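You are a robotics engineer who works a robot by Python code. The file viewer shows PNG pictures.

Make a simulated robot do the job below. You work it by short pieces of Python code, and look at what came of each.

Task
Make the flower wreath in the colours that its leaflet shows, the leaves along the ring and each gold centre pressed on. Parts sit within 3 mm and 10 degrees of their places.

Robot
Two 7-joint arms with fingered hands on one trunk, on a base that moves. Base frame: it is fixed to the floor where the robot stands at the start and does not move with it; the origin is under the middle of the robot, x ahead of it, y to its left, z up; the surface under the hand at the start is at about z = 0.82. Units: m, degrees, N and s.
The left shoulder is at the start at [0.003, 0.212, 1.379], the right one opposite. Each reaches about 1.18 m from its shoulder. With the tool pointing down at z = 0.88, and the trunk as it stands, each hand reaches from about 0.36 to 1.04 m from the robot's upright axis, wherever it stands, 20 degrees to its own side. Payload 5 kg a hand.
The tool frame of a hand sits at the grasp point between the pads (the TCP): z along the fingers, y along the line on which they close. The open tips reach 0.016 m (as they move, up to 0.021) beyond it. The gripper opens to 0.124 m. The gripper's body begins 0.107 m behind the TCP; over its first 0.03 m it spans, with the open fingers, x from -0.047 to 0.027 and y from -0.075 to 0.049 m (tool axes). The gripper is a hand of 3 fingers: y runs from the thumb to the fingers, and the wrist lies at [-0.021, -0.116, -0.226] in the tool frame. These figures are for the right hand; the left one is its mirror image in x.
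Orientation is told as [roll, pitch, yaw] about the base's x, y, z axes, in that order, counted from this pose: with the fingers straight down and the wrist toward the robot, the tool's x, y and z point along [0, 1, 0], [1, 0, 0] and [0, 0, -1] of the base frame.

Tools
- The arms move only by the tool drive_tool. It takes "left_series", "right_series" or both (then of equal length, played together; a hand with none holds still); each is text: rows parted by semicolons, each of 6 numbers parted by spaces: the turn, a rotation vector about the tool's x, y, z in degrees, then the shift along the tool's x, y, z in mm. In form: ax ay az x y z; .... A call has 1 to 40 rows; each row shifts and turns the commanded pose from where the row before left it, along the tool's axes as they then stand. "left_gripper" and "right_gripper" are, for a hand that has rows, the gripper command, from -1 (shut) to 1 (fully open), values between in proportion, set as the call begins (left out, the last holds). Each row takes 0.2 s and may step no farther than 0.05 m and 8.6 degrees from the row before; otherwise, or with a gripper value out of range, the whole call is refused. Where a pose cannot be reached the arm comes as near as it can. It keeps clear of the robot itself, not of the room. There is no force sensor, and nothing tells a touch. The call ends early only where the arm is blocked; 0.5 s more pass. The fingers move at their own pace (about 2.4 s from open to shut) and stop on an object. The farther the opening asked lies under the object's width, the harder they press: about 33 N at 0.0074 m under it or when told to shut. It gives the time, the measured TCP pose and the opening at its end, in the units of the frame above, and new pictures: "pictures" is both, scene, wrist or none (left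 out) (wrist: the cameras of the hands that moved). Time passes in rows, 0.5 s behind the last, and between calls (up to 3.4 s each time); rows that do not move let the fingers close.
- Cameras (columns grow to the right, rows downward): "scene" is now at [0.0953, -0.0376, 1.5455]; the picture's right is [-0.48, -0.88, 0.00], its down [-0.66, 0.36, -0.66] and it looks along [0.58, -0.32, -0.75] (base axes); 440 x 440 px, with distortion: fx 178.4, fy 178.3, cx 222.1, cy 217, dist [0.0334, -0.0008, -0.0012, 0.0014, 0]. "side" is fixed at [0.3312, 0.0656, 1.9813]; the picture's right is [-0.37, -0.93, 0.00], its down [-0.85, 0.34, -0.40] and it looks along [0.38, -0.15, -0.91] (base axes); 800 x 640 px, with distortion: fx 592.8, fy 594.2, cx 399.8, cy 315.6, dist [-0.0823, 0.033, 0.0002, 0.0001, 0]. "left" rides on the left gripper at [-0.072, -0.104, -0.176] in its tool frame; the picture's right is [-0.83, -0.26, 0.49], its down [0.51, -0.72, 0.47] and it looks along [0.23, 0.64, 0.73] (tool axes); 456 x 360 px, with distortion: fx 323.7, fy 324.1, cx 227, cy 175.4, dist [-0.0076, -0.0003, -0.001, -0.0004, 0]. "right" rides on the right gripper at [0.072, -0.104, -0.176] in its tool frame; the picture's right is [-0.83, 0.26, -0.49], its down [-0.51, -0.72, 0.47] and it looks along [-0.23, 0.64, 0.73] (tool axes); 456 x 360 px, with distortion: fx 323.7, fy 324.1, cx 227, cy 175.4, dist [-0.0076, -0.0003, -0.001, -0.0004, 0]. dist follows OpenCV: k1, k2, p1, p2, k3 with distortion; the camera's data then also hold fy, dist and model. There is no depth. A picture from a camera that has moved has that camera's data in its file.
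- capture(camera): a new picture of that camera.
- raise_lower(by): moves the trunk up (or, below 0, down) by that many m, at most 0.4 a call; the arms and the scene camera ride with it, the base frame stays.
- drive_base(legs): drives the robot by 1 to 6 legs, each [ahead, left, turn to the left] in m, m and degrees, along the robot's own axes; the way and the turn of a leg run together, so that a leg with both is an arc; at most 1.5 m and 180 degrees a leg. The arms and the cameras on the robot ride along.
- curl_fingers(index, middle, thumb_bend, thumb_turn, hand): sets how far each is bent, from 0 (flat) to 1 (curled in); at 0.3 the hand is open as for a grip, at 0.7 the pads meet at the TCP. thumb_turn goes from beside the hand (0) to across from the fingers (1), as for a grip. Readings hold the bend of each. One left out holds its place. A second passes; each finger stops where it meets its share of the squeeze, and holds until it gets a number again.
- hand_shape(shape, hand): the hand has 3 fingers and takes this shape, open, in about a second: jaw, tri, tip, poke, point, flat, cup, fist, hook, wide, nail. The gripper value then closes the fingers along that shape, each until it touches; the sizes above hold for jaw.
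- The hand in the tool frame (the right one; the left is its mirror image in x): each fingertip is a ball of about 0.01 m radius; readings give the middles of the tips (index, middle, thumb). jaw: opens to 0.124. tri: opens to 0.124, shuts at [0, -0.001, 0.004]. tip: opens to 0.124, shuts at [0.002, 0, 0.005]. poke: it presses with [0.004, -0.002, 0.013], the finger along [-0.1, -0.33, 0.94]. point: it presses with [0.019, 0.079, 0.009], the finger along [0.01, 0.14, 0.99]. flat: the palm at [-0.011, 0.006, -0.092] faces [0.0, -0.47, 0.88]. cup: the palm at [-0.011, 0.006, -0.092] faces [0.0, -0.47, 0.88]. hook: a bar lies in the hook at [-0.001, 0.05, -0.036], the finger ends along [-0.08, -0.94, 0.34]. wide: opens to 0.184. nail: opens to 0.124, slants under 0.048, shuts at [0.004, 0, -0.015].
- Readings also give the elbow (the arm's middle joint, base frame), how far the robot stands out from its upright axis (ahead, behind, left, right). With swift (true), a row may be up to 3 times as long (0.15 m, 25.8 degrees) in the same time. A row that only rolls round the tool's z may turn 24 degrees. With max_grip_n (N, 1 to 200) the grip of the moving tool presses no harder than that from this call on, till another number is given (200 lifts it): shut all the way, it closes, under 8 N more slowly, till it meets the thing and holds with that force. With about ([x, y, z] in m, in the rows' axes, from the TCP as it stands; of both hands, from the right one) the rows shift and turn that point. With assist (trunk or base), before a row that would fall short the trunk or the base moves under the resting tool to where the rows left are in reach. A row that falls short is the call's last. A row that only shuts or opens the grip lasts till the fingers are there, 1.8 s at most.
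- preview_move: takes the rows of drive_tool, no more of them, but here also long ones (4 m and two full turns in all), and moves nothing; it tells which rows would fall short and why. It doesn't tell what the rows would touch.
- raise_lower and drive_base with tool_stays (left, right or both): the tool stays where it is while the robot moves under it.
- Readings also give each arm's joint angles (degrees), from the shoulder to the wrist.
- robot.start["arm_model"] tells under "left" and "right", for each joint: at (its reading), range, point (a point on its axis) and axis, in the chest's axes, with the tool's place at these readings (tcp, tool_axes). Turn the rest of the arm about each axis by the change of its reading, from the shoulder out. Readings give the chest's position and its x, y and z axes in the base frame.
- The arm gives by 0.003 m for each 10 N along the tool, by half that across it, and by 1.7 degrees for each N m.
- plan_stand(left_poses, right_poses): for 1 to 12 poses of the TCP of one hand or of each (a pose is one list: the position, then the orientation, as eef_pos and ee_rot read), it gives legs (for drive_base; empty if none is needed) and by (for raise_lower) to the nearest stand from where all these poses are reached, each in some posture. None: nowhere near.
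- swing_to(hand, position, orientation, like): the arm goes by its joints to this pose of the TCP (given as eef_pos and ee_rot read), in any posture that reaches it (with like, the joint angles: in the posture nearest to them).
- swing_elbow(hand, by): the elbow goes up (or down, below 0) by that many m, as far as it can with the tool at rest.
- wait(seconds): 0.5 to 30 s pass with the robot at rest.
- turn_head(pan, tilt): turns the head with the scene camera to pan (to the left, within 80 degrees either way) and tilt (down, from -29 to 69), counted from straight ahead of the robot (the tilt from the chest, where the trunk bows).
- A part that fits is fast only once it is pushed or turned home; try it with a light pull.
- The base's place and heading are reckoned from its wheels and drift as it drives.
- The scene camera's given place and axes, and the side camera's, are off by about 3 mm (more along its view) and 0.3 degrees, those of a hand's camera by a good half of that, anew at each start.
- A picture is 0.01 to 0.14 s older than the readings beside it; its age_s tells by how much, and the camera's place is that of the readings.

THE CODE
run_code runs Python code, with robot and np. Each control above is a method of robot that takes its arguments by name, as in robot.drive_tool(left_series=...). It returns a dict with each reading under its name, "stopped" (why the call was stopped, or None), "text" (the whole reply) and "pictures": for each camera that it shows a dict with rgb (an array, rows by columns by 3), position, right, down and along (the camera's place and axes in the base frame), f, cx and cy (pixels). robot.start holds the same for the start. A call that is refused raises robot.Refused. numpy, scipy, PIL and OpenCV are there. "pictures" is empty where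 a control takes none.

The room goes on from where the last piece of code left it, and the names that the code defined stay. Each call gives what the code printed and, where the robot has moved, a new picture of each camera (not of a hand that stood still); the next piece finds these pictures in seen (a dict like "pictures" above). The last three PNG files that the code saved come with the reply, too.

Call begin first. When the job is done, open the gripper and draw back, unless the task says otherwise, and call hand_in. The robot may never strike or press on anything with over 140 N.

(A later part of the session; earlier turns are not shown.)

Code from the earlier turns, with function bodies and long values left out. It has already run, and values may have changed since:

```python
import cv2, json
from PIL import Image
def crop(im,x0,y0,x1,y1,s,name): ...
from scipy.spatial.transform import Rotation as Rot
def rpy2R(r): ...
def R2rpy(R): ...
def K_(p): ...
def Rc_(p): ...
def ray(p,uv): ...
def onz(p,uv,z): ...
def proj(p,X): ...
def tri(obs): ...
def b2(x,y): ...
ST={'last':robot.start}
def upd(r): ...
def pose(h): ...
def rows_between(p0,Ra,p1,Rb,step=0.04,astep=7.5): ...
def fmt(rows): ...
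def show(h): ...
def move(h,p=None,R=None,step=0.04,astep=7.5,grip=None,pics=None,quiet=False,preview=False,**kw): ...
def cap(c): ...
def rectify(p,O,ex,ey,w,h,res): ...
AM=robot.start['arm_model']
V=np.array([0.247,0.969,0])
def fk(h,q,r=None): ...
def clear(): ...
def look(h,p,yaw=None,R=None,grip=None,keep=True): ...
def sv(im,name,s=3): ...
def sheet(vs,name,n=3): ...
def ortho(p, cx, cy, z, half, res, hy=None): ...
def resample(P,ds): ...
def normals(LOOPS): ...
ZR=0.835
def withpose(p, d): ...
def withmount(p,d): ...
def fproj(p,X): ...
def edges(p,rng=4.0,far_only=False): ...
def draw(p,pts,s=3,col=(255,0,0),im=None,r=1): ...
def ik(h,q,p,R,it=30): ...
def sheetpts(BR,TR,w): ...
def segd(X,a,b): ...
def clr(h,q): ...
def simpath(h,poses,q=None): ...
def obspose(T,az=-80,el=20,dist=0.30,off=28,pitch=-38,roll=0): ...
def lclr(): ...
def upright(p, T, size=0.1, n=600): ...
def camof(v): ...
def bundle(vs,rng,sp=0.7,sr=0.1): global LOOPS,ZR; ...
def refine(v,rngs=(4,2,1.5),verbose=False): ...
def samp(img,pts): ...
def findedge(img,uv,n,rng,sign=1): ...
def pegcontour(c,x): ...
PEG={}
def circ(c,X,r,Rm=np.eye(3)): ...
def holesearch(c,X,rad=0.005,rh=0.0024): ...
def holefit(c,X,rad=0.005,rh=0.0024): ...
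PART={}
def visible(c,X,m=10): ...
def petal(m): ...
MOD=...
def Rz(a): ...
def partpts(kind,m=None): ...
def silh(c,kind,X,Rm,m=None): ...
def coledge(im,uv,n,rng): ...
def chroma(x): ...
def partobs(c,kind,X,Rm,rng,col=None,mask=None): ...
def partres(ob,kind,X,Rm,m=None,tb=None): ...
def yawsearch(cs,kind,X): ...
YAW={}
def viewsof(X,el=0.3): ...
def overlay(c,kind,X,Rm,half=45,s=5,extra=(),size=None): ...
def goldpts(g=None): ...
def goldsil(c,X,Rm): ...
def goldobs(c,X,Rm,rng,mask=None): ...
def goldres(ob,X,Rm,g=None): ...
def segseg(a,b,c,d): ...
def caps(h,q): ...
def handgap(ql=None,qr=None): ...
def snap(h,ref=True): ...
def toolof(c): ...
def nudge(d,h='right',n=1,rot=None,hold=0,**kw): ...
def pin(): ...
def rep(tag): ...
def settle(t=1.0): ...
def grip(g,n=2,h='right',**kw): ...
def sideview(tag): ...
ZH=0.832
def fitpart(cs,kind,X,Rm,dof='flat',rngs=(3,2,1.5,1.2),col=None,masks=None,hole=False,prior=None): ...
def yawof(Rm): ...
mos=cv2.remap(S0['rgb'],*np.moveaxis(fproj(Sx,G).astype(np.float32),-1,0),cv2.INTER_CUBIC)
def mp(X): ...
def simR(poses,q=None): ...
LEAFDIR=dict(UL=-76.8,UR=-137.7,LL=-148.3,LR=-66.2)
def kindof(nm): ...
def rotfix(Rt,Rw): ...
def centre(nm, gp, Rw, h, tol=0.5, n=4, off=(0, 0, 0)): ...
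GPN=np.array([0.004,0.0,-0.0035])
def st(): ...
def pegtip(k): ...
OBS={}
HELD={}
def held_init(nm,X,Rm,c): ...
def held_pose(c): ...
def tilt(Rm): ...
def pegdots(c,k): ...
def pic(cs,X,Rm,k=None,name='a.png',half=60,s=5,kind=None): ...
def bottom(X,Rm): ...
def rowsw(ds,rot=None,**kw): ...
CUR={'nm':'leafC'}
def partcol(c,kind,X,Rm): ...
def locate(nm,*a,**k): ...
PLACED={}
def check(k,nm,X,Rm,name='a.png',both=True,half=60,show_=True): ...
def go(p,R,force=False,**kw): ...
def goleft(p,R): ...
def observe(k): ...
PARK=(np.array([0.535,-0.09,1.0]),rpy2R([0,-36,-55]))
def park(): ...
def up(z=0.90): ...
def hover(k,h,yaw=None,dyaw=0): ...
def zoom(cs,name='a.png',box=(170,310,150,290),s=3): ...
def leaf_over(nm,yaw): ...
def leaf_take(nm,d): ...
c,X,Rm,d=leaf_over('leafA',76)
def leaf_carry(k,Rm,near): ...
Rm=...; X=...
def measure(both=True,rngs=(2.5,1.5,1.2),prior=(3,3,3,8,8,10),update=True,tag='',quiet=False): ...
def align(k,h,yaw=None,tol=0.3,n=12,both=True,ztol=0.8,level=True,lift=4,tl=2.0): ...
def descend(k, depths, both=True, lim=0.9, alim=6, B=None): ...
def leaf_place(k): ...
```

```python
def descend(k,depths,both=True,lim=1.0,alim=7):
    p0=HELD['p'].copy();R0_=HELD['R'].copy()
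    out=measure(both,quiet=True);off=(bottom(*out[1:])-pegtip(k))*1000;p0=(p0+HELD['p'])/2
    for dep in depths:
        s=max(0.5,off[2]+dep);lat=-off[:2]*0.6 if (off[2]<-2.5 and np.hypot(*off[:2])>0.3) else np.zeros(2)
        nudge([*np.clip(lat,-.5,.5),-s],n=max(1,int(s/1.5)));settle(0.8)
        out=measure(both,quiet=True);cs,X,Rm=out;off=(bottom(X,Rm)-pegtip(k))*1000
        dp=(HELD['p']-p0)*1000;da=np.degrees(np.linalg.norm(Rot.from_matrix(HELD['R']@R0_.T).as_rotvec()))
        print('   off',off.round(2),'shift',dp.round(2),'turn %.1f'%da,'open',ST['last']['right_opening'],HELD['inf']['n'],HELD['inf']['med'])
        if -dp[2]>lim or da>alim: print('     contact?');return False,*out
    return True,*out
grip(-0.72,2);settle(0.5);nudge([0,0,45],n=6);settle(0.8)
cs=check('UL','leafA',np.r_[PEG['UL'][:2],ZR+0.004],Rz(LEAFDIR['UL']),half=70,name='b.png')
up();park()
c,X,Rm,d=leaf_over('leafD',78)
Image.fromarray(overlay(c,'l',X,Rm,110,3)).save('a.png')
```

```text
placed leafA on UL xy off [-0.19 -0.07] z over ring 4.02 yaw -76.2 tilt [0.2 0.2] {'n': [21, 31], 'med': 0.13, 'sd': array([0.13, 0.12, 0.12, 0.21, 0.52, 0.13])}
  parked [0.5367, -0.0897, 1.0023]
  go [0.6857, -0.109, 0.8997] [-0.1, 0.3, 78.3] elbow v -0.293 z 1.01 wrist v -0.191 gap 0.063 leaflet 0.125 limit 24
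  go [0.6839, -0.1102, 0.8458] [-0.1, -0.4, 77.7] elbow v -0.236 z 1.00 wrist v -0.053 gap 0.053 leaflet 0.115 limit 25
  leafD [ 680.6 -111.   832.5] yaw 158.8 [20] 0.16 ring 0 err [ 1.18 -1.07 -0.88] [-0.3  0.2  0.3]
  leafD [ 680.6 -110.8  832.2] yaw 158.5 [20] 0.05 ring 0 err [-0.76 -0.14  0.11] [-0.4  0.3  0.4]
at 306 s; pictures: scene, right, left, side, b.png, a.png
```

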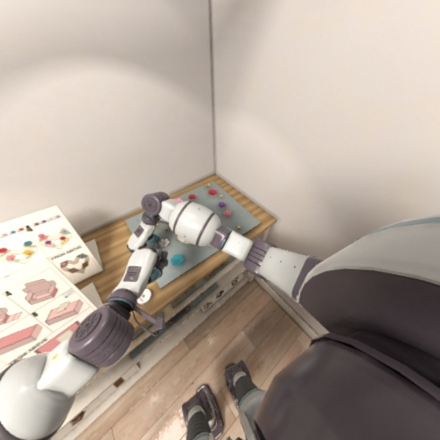

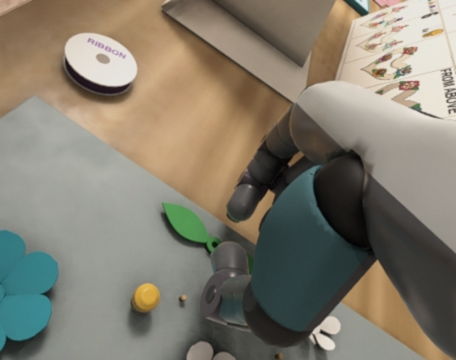

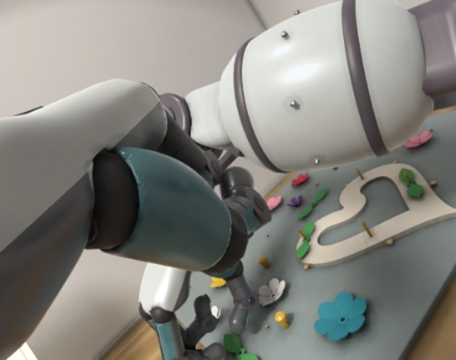

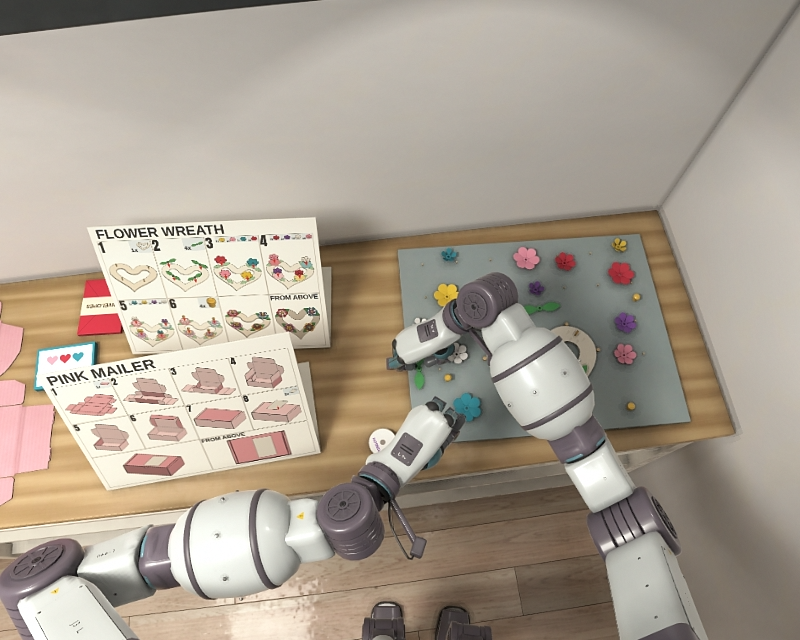

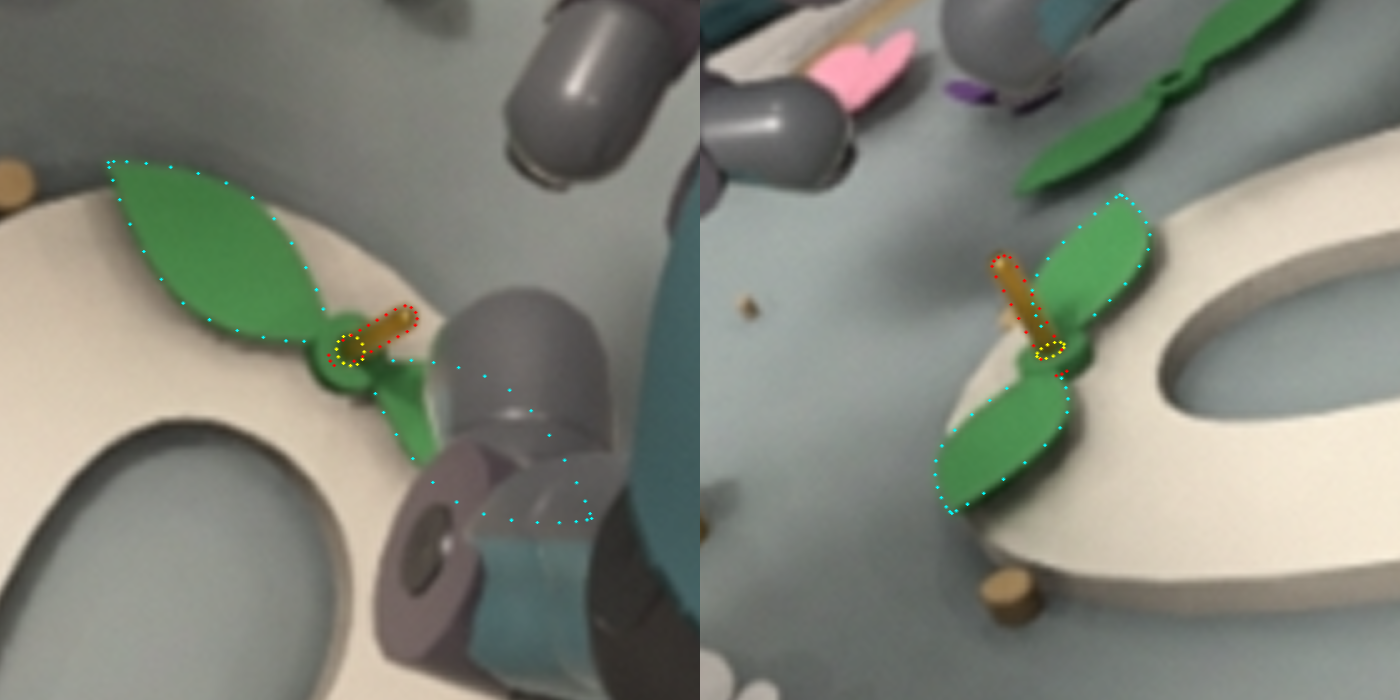

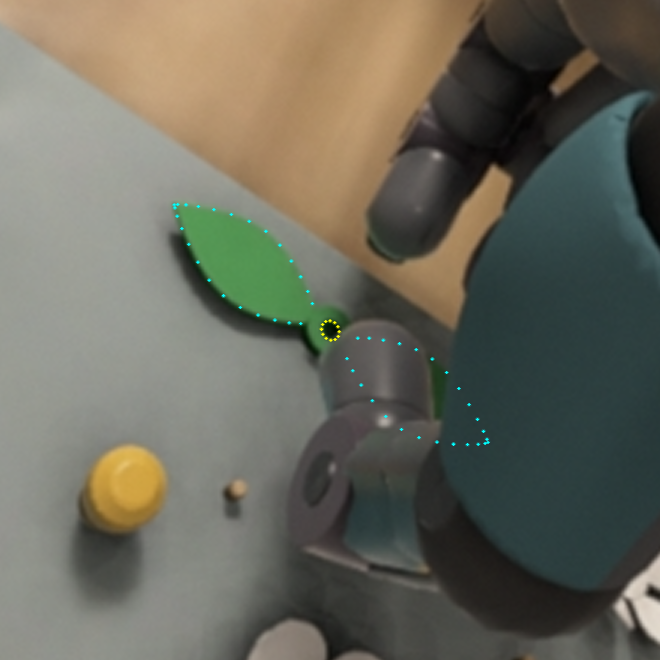

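```python
cs,X,Rm=leaf_take('leafD',d)
up(0.90);go([0.60,-0.33,0.90],10)
observe('LL')
cs,X,Rm=measure(False)
dy=((LEAFDIR['LL']-yawof(Rm))+90)%180-90;print(dy)
simR([(pegtip('LL')+[0,0,0.03],10+dy),(pegtip('LL')+[0,0,-0.025],10+dy)])
```

```text
hub in tool [ 5.51  0.82 -4.47]
  pos [0.6875, -0.1129, 0.8287] [-0.2, -0.4, 77.7] open 18.1 idx [  4.8  18.9 -14.1] thb [  2.5 -20.2 -16.2]
  pos [0.6862, -0.1117, 0.8241] [-0.1, -0.4, 77.7] open 17.9 idx [  4.8  19.3 -14.8] thb [  2.5 -20.2 -16.2]
  hub in tool [ 4.54  0.65 -7.86]
  pos [0.6862, -0.1118, 0.8243] [-0.1, -0.4, 77.7] open 4.7 idx [  5.4  12.3 -14.2] thb [  2.3 -14.3 -17.3]
  pos [0.6857, -0.1122, 0.8474] [-0.2, -0.4, 77.7] open 3.5 idx [  5.5  11.1 -14.6] thb [  2.9 -13.9 -16.8]
   X [ 679.89 -114.27  854.98] yaw 153.8 tilt [-0.1 -8.8] inhand [ 5.2 -2.3 -7.7] n [24] med 0.08 sd [0.28 0.41 0.72 1.02 1.53 1.17] ring [0]
  go [0.6028, -0.3288, 0.9008] [0.2, 0.2, 10.0] elbow v -0.317 z 0.97 wrist v -0.239 gap 0.073 leaflet 0.147 limit 26
  left [0.611, -0.1611, 0.8813] leaflet 0.087 gap 0.097
   X [ 598.62 -324.43  908.47] yaw 85.8 tilt [-9.9 -3.1] inhand [ 5.4 -2.9 -8.7] n [17] med 0.12 sd [0.74 0.24 1.17 1.71 1.91 1.36] ring [187]
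-54.089608216104295
[ 0.571 -0.29   0.888] -44.0 [ 12.   9. -16. 120. -11. -92.  34.] min elbow v -0.305 z 0.91 u 0.12 wrist v -0.101 u 0.51 gap 0.055 leaflet 0.265
[ 0.571 -0.29   0.832] -44.0 [  9.  10. -17. 115. -12. -85.  36.] min elbow v -0.170 z 0.91 u 0.10 wrist v -0.101 u 0.51 gap 0.014 leaflet 0.260
at 319 s; pictures: scene, right, left, side, a.png
```

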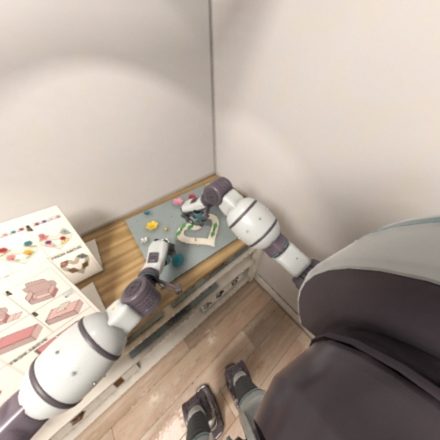

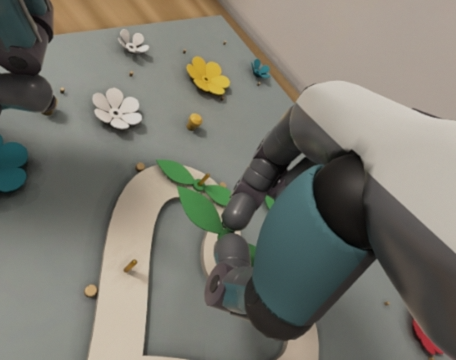

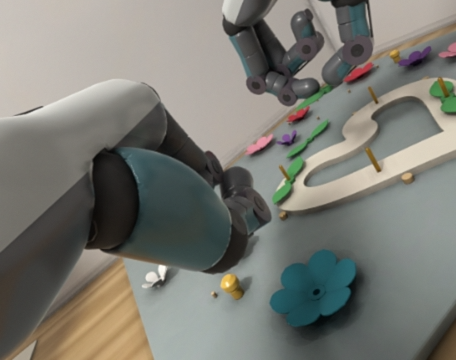

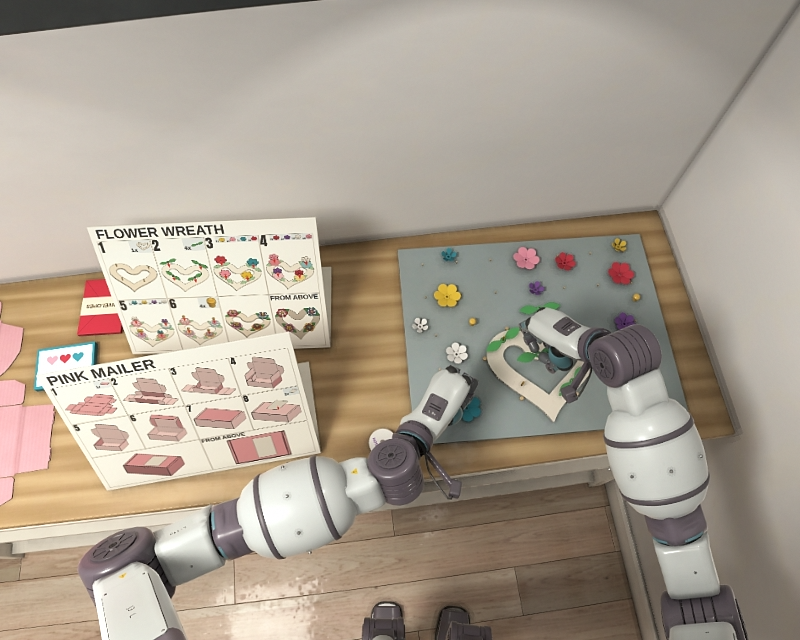

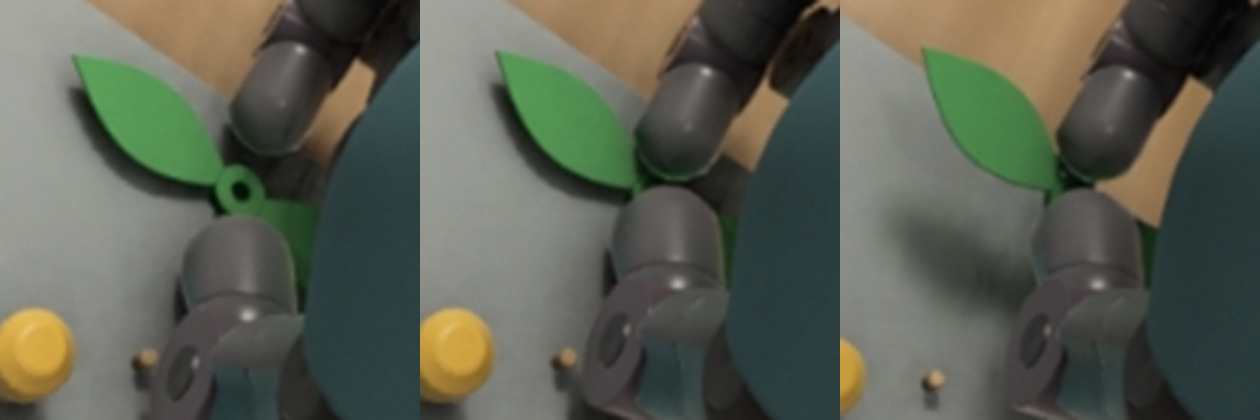

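```python
OBS['LL2']=obspose(pegtip('LL'),az=-60,el=22,dist=0.32,off=24,pitch=-35)
q=simpath('left',[OBS['LL2']])
observe('LL2')
simR([(pegtip('LL')+[0,0,0.03],10+dy),(pegtip('LL')+[0,0,-0.025],10+dy)])
hover('LL',0.045,dyaw=dy);hover('LL',0.016);settle()
cs,X,Rm=measure(True,rngs=(4,3,2,1.5,1.2));pic(cs,X,Rm,'LL',half=70)
```

```text
[ 0.5971 -0.129   0.8929] [ 25.  43. -64. 124. -29. -46.  70.] min 0.088 {'leaflet': np.float64(0.098), 'elbow': array([0.47 , 0.499, 1.033]), 'ev': np.float64(0.6), 'eu': np.float64(0.332), 'wrist': array([0.469, 0.056, 1.011])}
  left [0.5948, -0.1294, 0.8931] leaflet 0.098 gap 0.13
[ 0.571 -0.29   0.888] -44.0 [ 12.   9. -16. 120. -11. -92.  34.] min elbow v -0.305 z 0.91 u 0.13 wrist v -0.101 u 0.51 gap 0.058 leaflet 0.265
[ 0.571 -0.29   0.832] -44.0 [  9.  10. -17. 115. -12. -85.  36.] min elbow v -0.170 z 0.91 u 0.10 wrist v -0.101 u 0.51 gap 0.025 leaflet 0.260
  go [0.5707, -0.2943, 0.8921] [0.4, 0.3, -44.1] elbow v -0.305 z 0.91 wrist v -0.227 gap 0.068 leaflet 0.272 limit 22
  go [0.5679, -0.2935, 0.8648] [0.0, 0.4, -43.9] elbow v -0.194 z 0.91 wrist v -0.109 gap 0.049 leaflet 0.270 limit 22
   X [ 568.53 -288.79  870.71] yaw 31.0 tilt [-3.3  4. ] inhand [ 4.8 -1.7 -6.3] n [21, 22] med 0.1 sd [0.1  0.16 0.1  0.46 0.32 0.33] ring [180, 273]
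at 325 s; pictures: scene, right, left, side, a.png
```

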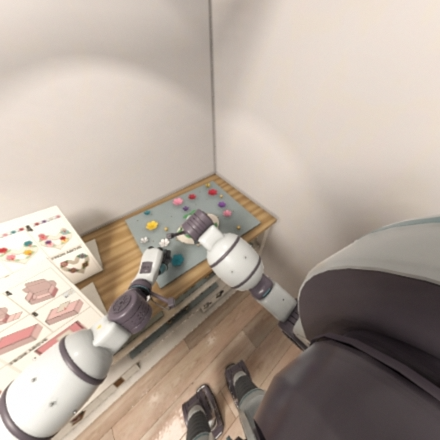

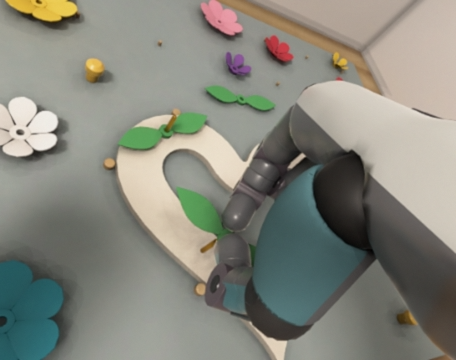

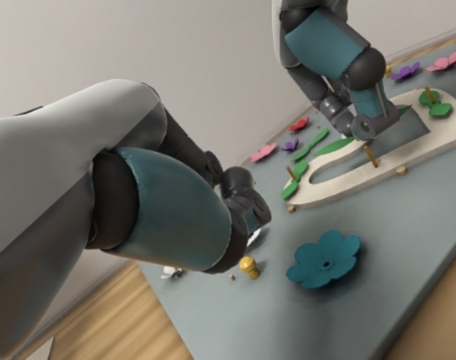

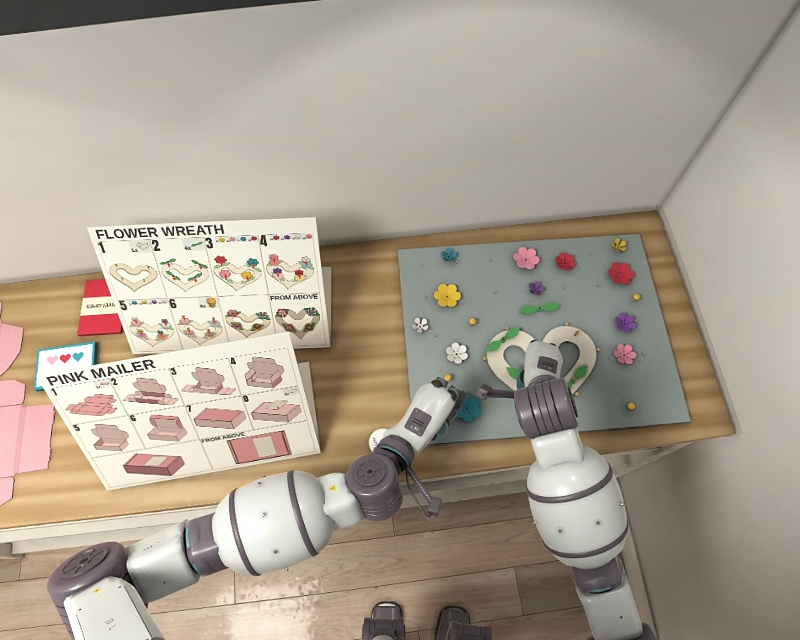

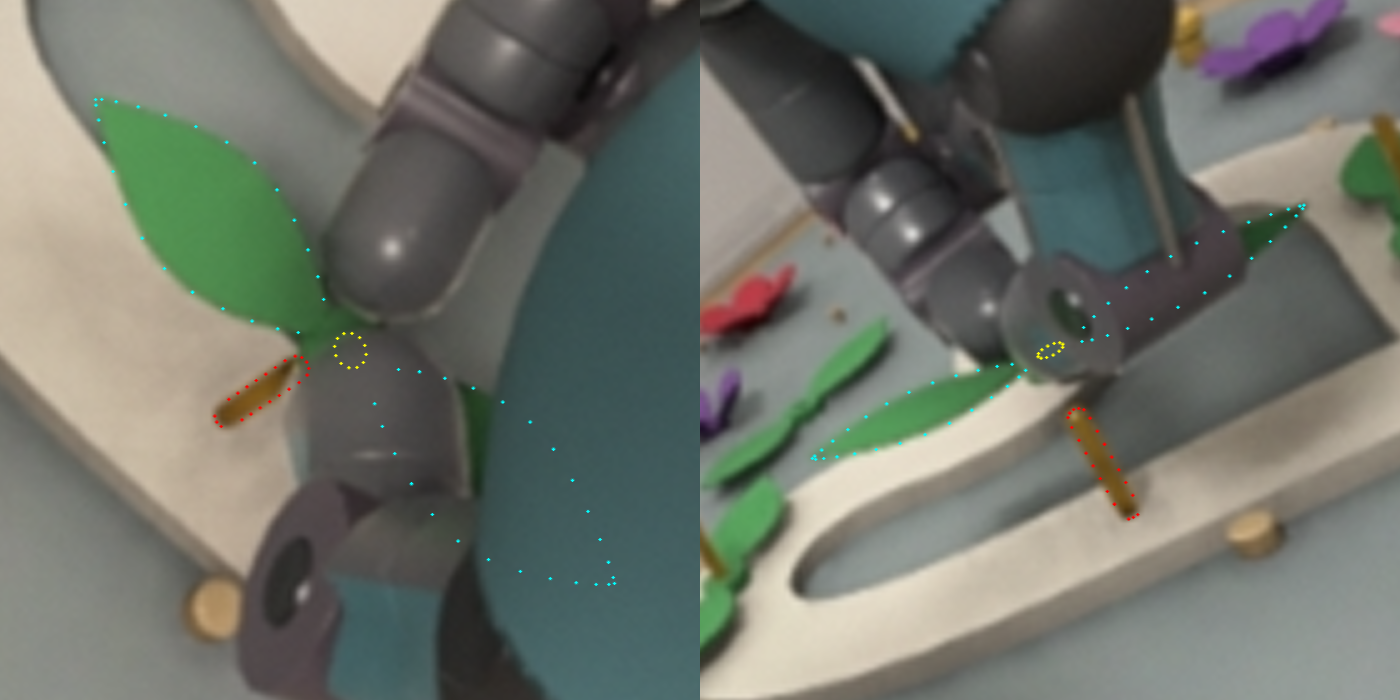

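```python
def pegcheck(c,k):
    uv,n=pegcontour(c,PEG[k]);e,s_=findedge(c['rgb'][...,2].astype(float),uv,n,1.5);d=((e-uv)*n).sum(1)
    sc=np.linalg.norm(c['position']-pegtip(k))/324*1000
    a=d[0:14:2];b=d[1:14:2];ok=(s_[0:14:2]>8)&(s_[1:14:2]>8)
    return ((b-a)/2*sc)[ok].round(2)
for c in cs: print(pegcheck(c,'LL'))
print(leaf_place('LL'))
```

```text
[-0.    0.05  0.02  0.04 -0.03 -0.45 -0.56]
[-0.31 -0.19 -0.3  -0.34 -0.28 -0.4   0.55]
   err [ 1.87 -0.48 -4.12] yaw 31.0 tilt [-3.3  3.9] inhand [ 4.8 -1.6 -6.1] n [19, 27] med 0.11
   err [-0.24  0.8  -0.63] yaw 31.8 tilt [-0.5 -0.2] inhand [ 4.8 -1.8 -6.3] n [20, 19] med 0.12
   err [-0.61  1.9   0.8 ] yaw 32.0 tilt [-0.4 -0.7] inhand [ 4.7 -1.6 -6.1] n [19, 24] med 0.1
   err [ 0.21 -0.48 -0.25] yaw 31.5 tilt [-0.4 -0.5] inhand [ 4.8 -1.8 -6.1] n [21, 25] med 0.12
   err [ 0.16 -0.39 -4.06] yaw 31.6 tilt [-0.4 -0.3] inhand [ 4.7 -1.7 -6.1] n [20, 28] med 0.15
   err [ 0.53 -0.72  0.11] yaw 31.2 tilt [ 0.4 -0.9] inhand [ 4.8 -2.1 -6.5] n [20, 29] med 0.14
   err [0.23 0.02 0.11] yaw 31.9 tilt [ 0.  -0.8] inhand [ 4.7 -1.8 -6.4] n [21, 21] med 0.15
   off [ 0.07 -0.25 -1.56] shift [0.03 0.15 0.25] turn 1.7 open 0.002 [18, 26] 0.11
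   off [-0.09  0.01 -3.73] shift [ 0.17 -0.16  0.1 ] turn 1.8 open 0.002 [22, 21] 0.19
   off [ 0.08 -0.12 -6.14] shift [-0.02 -0.05  0.2 ] turn 1.6 open 0.002 [20, 23] 0.13
   off [-0.15  0.39 -9.96] shift [0.04 0.01 0.11] turn 1.8 open 0.0019 [19, 23] 0.13
   off [ -0.47   0.91 -15.21] shift [ 0.29 -0.56 -0.34] turn 2.2 open 0.002 [24, 22] 0.14
   off [ -0.25   0.69 -21.24] shift [ 0.24 -0.23 -0.16] turn 1.1 open 0.0019 [21, 23] 0.15
 placed leafD on LL xy off [-0.35  0.63] z over ring 3.95 yaw 26.7 tilt [-0.4  0.8] {'n': [17, 38], 'med': 0.15, 'sd': array([0.11, 0.12, 0.09, 0.43, 0.26, 0.28])}
True
at 351 s; pictures: scene, right, side, a.png
```

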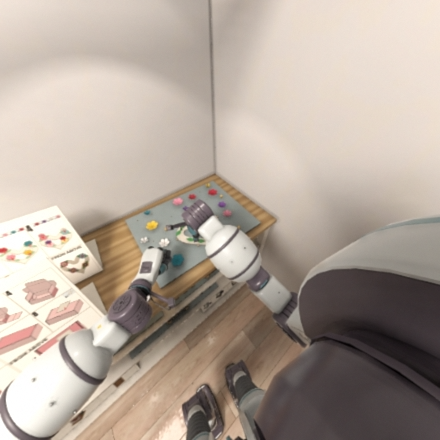

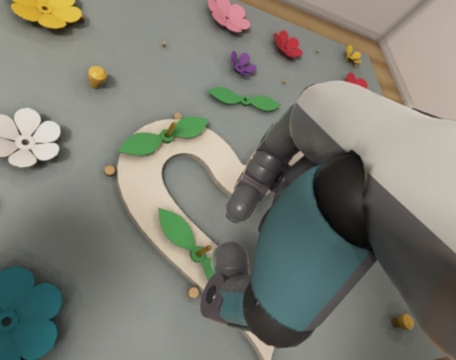

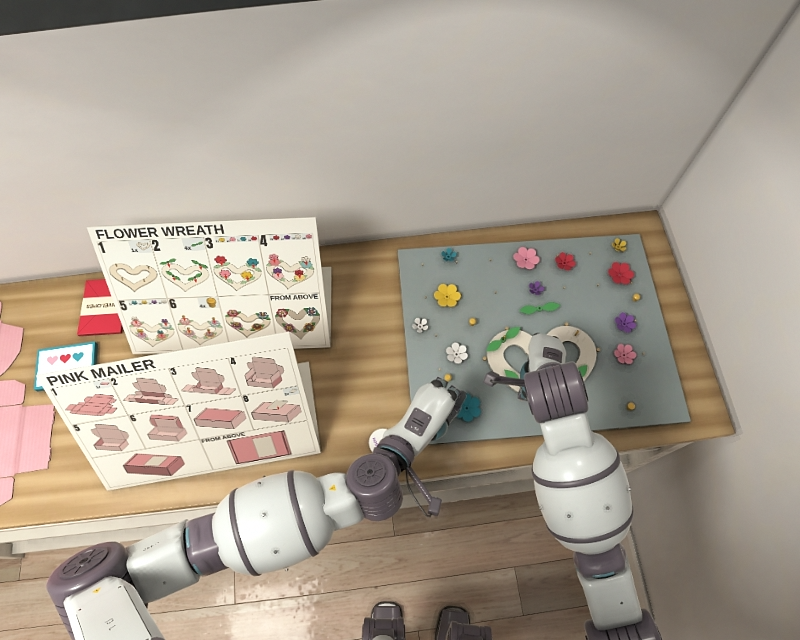

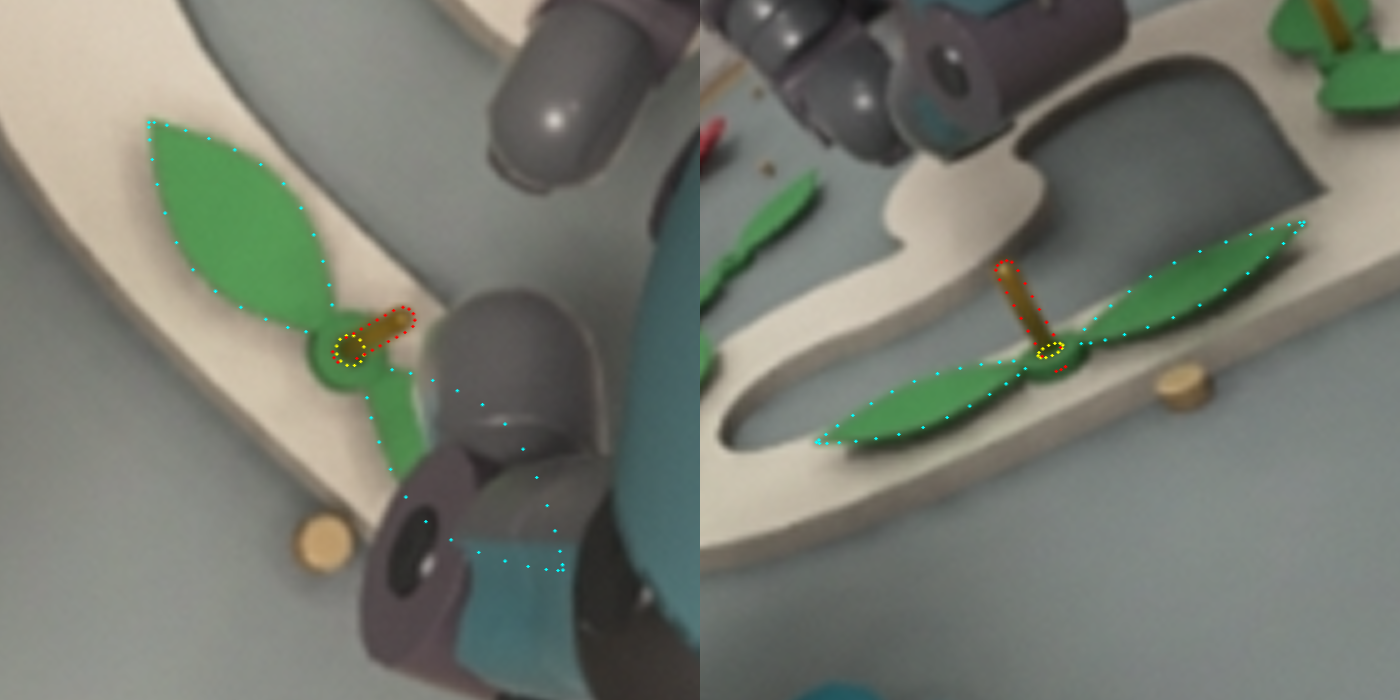

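```python
def leafyaw(k,nm,both=True):
    CUR['nm']=nm;cs=[snap('right')]+([snap('left')] if both else [])
    X,Rm,inf=fitpart(cs,'l',PLACED[nm][1],PLACED[nm][2],rngs=(3,2,1.5,1.2),prior=(.7,.7,1,3,3,15));PLACED[nm]=(k,X,Rm)
    return (yawof(Rm)-LEAFDIR[k]+90)%180-90,cs,X,Rm,inf
grip(-0.55,2)
Rw=rpy2R([0,0,-44]);P=np.r_[PEG['LL'][:2],ZR+0.0022]+0.026*np.array([np.cos(np.radians(28)),np.sin(np.radians(28)),0])
go(P-Rw@GPN+[0,0,0.04],Rw);go(P-Rw@GPN+[0,0,0.012],Rw);settle()
c=snap('right');t,Rt=toolof(c);d=(P-(t+Rt@GPN))*1000;print(d);nudge(d,n=4);settle()
u=np.array([np.cos(np.radians(120)),np.sin(np.radians(120)),0])
for i in range(10):
    e,cs,X,Rm,inf=leafyaw('LL','leafD');print(i,round(e,1),tilt(Rm).round(1),inf['n'],inf['med'])
    if e>-1.2: break
    nudge(u*(3 if i==0 else 1.0));settle(0.8)
pic(cs,X,Rm,'LL',half=70,kind='l',name='b.png')
nudge(-u*3);nudge([0,0,45],n=5);settle()
e,cs,X,Rm,inf=leafyaw('LL','leafD');print(e,X,tilt(Rm),inf)
```

```text
go [0.5905, -0.2797, 0.8751] [0.0, -0.1, -44.1] elbow v -0.196 z 0.92 wrist v -0.117 gap 0.039 leaflet 0.246 limit 21
  go [0.592, -0.2811, 0.8432] [-0.3, 0.3, -44.1] elbow v -0.196 z 0.92 wrist v -0.087 gap 0.018 leaflet 0.244 limit 24
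[  1.1182  -0.3274 -10.1385]
0 -4.9 [-0.8  1.4] [18, 23] 0.18
1 -3.9 [-0.8  0.3] [19, 22] 0.16
2 -4.5 [-0.6  0.9] [17, 23] 0.16
3 -3.8 [-0.4 -0.1] [17, 22] 0.12
4 -4.6 [-0.1  0.1] [16, 24] 0.14
5 -4.2 [-0.7  0.8] [15, 26] 0.17
6 -4.3 [-0.8  1. ] [20, 22] 0.16
7 -3.1 [-0.4  1.1] [17, 27] 0.13
8 0.9 [-0.4  0.7] [18, 29] 0.17
-0.14495401291389953 [ 0.5703 -0.2885  0.8383] [0.0864 0.3289] {'n': [14, 41], 'med': 0.1, 'sd': array([0.19, 0.3 , 0.16, 0.37, 0.34, 0.58])}
at 369 s; pictures: scene, right, side, b.png
```

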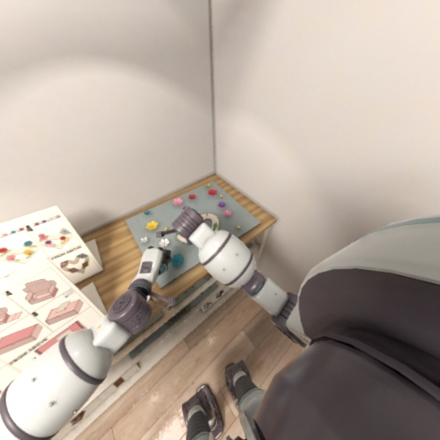

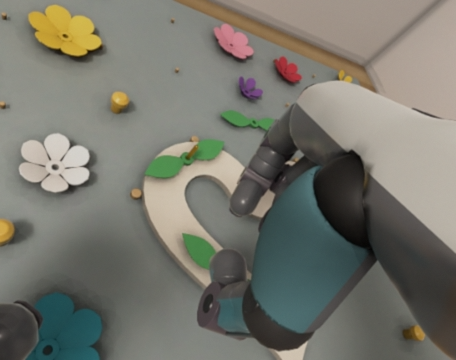

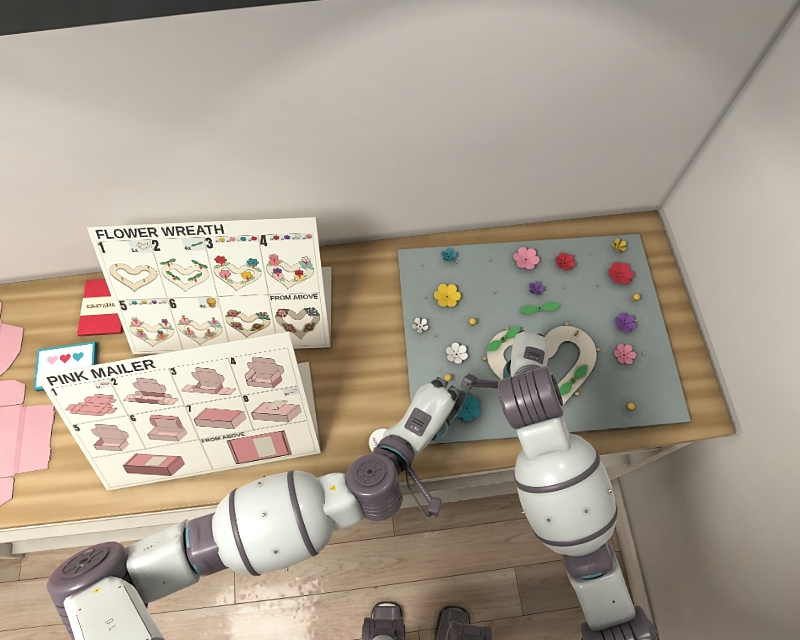

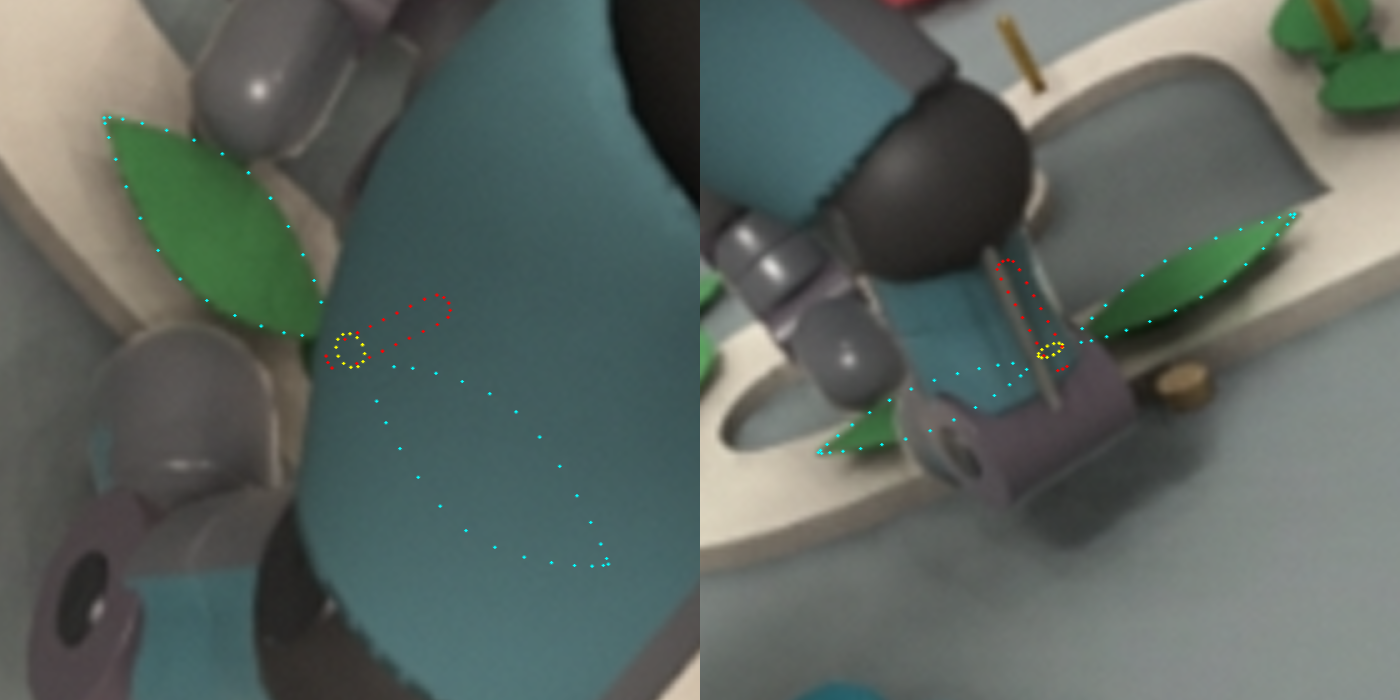

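```python
up(0.90);go([0.62,-0.36,0.90],-10)
grip(-0.58,2)
c,X,Rm,d=leaf_over('leafB',31);st()
t,Rt=toolof(c);f=np.array(ST['last']['right_fingertips'])[[0,2]]@Rt.T+t
ex=[]
for b in f: ex.append((circ(c,np.r_[b[:2],ZH],0.007)[0],(255,0,0)))
for y in (0.044,-0.051):
    b=t+Rt@[0.004,y,0];ex.append((circ(c,np.r_[b[:2],0.84],0.012)[0],(255,0,255)))
Image.fromarray(overlay(c,'l',X,Rm,100,4,extra=ex)).save('a.png')
m2=mos.copy()
for b in f: cv2.circle(m2,mp(b),14,(255,0,0),1)
for y in (0.044,-0.051): cv2.circle(m2,mp(t+Rt@[0.004,y,0]),24,(255,0,255),1)
u,v=mp(X);sv(m2[v-150:v+150,u-150:u+150],'b.png',2)
```

```text
go [0.6209, -0.358, 0.8986] [0.1, 0.0, -10.0] elbow v -0.311 z 0.97 wrist v -0.226 gap 0.064 leaflet 0.255 limit 22
  go [0.7127, -0.4076, 0.8982] [0.0, -0.2, 31.3] elbow v -0.341 z 1.04 wrist v -0.314 gap 0.155 leaflet 0.366 limit 37
  go [0.7132, -0.4032, 0.8454] [-0.1, 0.2, 30.8] elbow v -0.340 z 1.03 wrist v -0.316 gap 0.229 leaflet 0.378 limit 40
  leafB [ 710.5 -401.1  832.1] yaw 76.5 [17] 0.09 ring 117 err [ 0.64 -1.21 -1.02] [ 0.3 -0.1 -0.1]
  leafB [ 710.7 -401.1  832.3] yaw 77.4 [22] 0.22 ring 118 err [ 0.26 -0.43  0.  ] [ 0.3 -0.1 -0.1]
  pos [0.713, -0.405, 0.845] [-0.1, 0.2, 30.8] open 27.2 idx [  4.2  22.2 -15.3] thb [  3.2 -24.8 -17. ]
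at 377 s; pictures: scene, right, side, a.png, b.png
```

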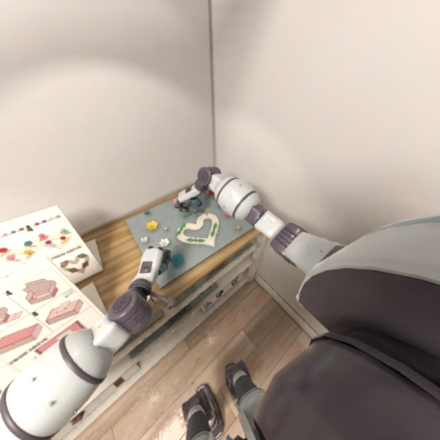

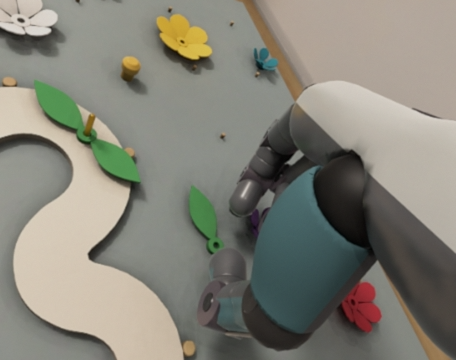

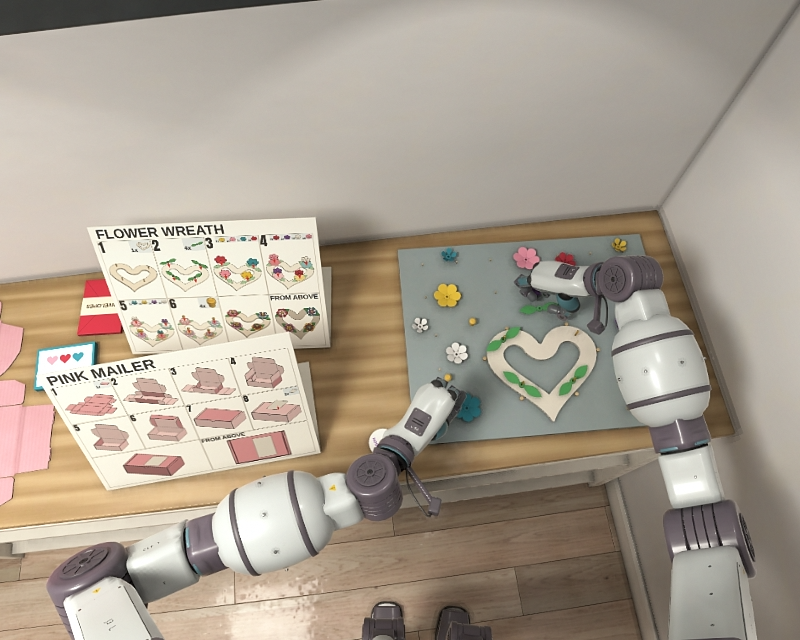

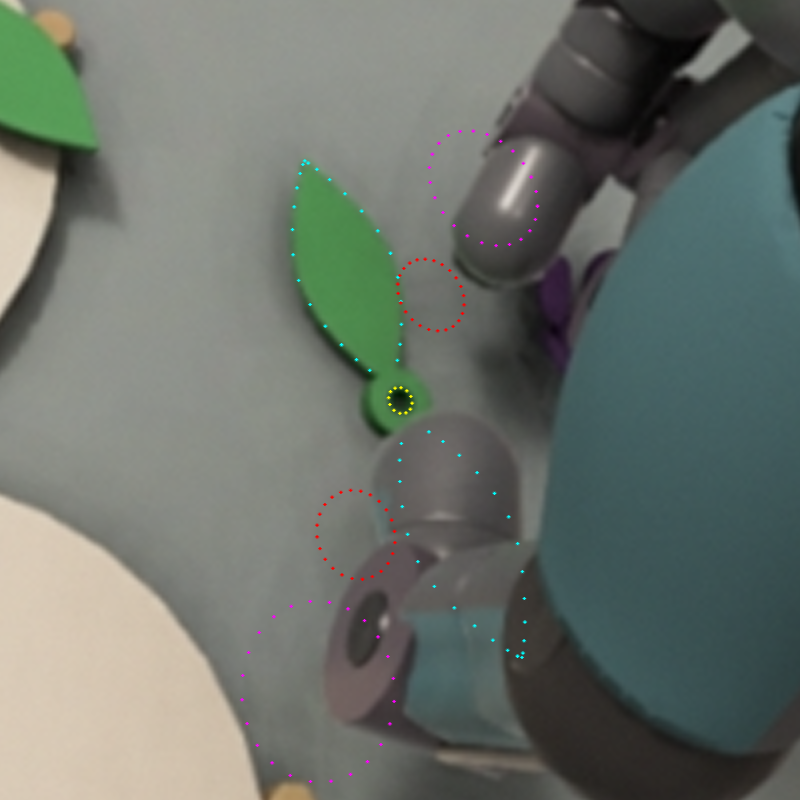

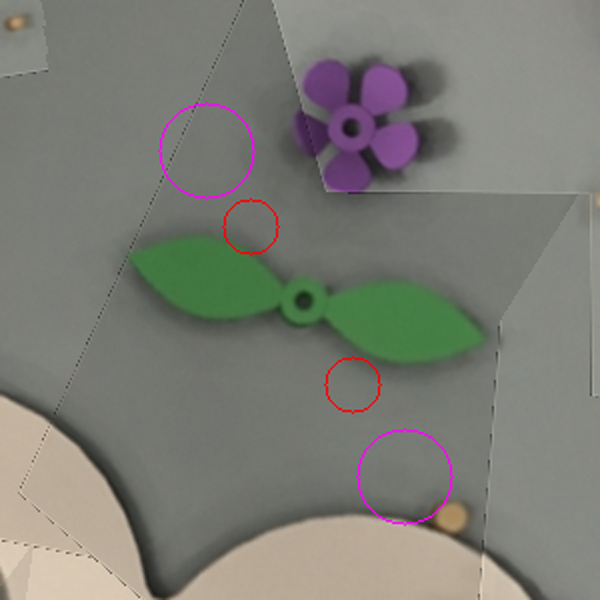

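```python
GPB=np.array([0.004,-0.001,-0.0035])
nudge([0.9,0.5,-18.3],n=5);settle(0.6);st()
c,X,Rm,inf=locate('leafB',free=True);print(X,yawof(Rm),inf);c_a=c
for i in range(3):
    nudge([0,0,0],n=5,rot=[0,0,11],about=list(GPB));settle(0.6)
    c=snap('right');best=None
    for a in (0,5,10,15):
        X1,R1,inf=fitpart([c],'l',PART['leafB'],Rz(YAW['leafB']+a),rngs=(4,3,2,1.5))
        if best is None or inf['n'][0]/(inf['med']+.1)>best[0]: best=(inf['n'][0]/(inf['med']+.1),X1,R1,inf)
    PART['leafB']=best[1];YAW['leafB']=yawof(best[2]);print(best[1],YAW['leafB'],best[3])
c_b=c
nudge([0,0,0],n=8,rot=[0,0,-35],about=list(GPB));settle(0.6)
nudge([0,0,18],n=3);settle(0.6);grip(-0.72,2);settle(0.5)
c,X,Rm,d=centre('leafB',GPN,rpy2R([0,0,27]),0.016,tol=0.8)
zoom([c_a,c_b,c],box=(130,340,120,290),s=2)
```

```text
pos [0.7156, -0.4052, 0.8275] [-0.1, 0.2, 30.8] open 27.2 idx [  4.2  22.2 -15.3] thb [  3.2 -24.8 -17. ]
[ 0.7106 -0.4012  0.8315] 75.56039572785161 {'n': [17], 'med': 0.12, 'sd': array([0.45, 0.17, 0.58, 0.02, 0.02, 0.46])}
[ 0.7106 -0.4007  0.832 ] 80.30526971635746 {'n': [21], 'med': 0.18, 'sd': array([0.12, 0.12, 0.02, 0.02, 0.02, 0.23])}
[ 0.7096 -0.399   0.832 ] 89.08424495604403 {'n': [19], 'med': 0.14, 'sd': array([0.11, 0.13, 0.02, 0.02, 0.02, 0.19])}
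[ 0.7089 -0.3993  0.832 ] 98.11328448248118 {'n': [19], 'med': 0.12, 'sd': array([0.14, 0.12, 0.02, 0.02, 0.02, 0.26])}
  leafB [ 707.8 -401.   832.5] yaw 98.4 [19] 0.14 ring 113 err [-5.2  -1.14  0.63] [ 0.1 -0.1 -2.3]
  leafB [ 707.7 -401.1  832.4] yaw 98.1 [21] 0.12 ring 117 err [ 0.21  1.11 -0.97] [ 0.2 -0.2  0. ]
  leafB [ 708.  -401.3  832.1] yaw 98.1 [20] 0.1 ring 118 err [-0.01 -0.6  -0.01] [ 0.2 -0.2  0. ]
at 395 s; pictures: scene, right, side, a.png
```

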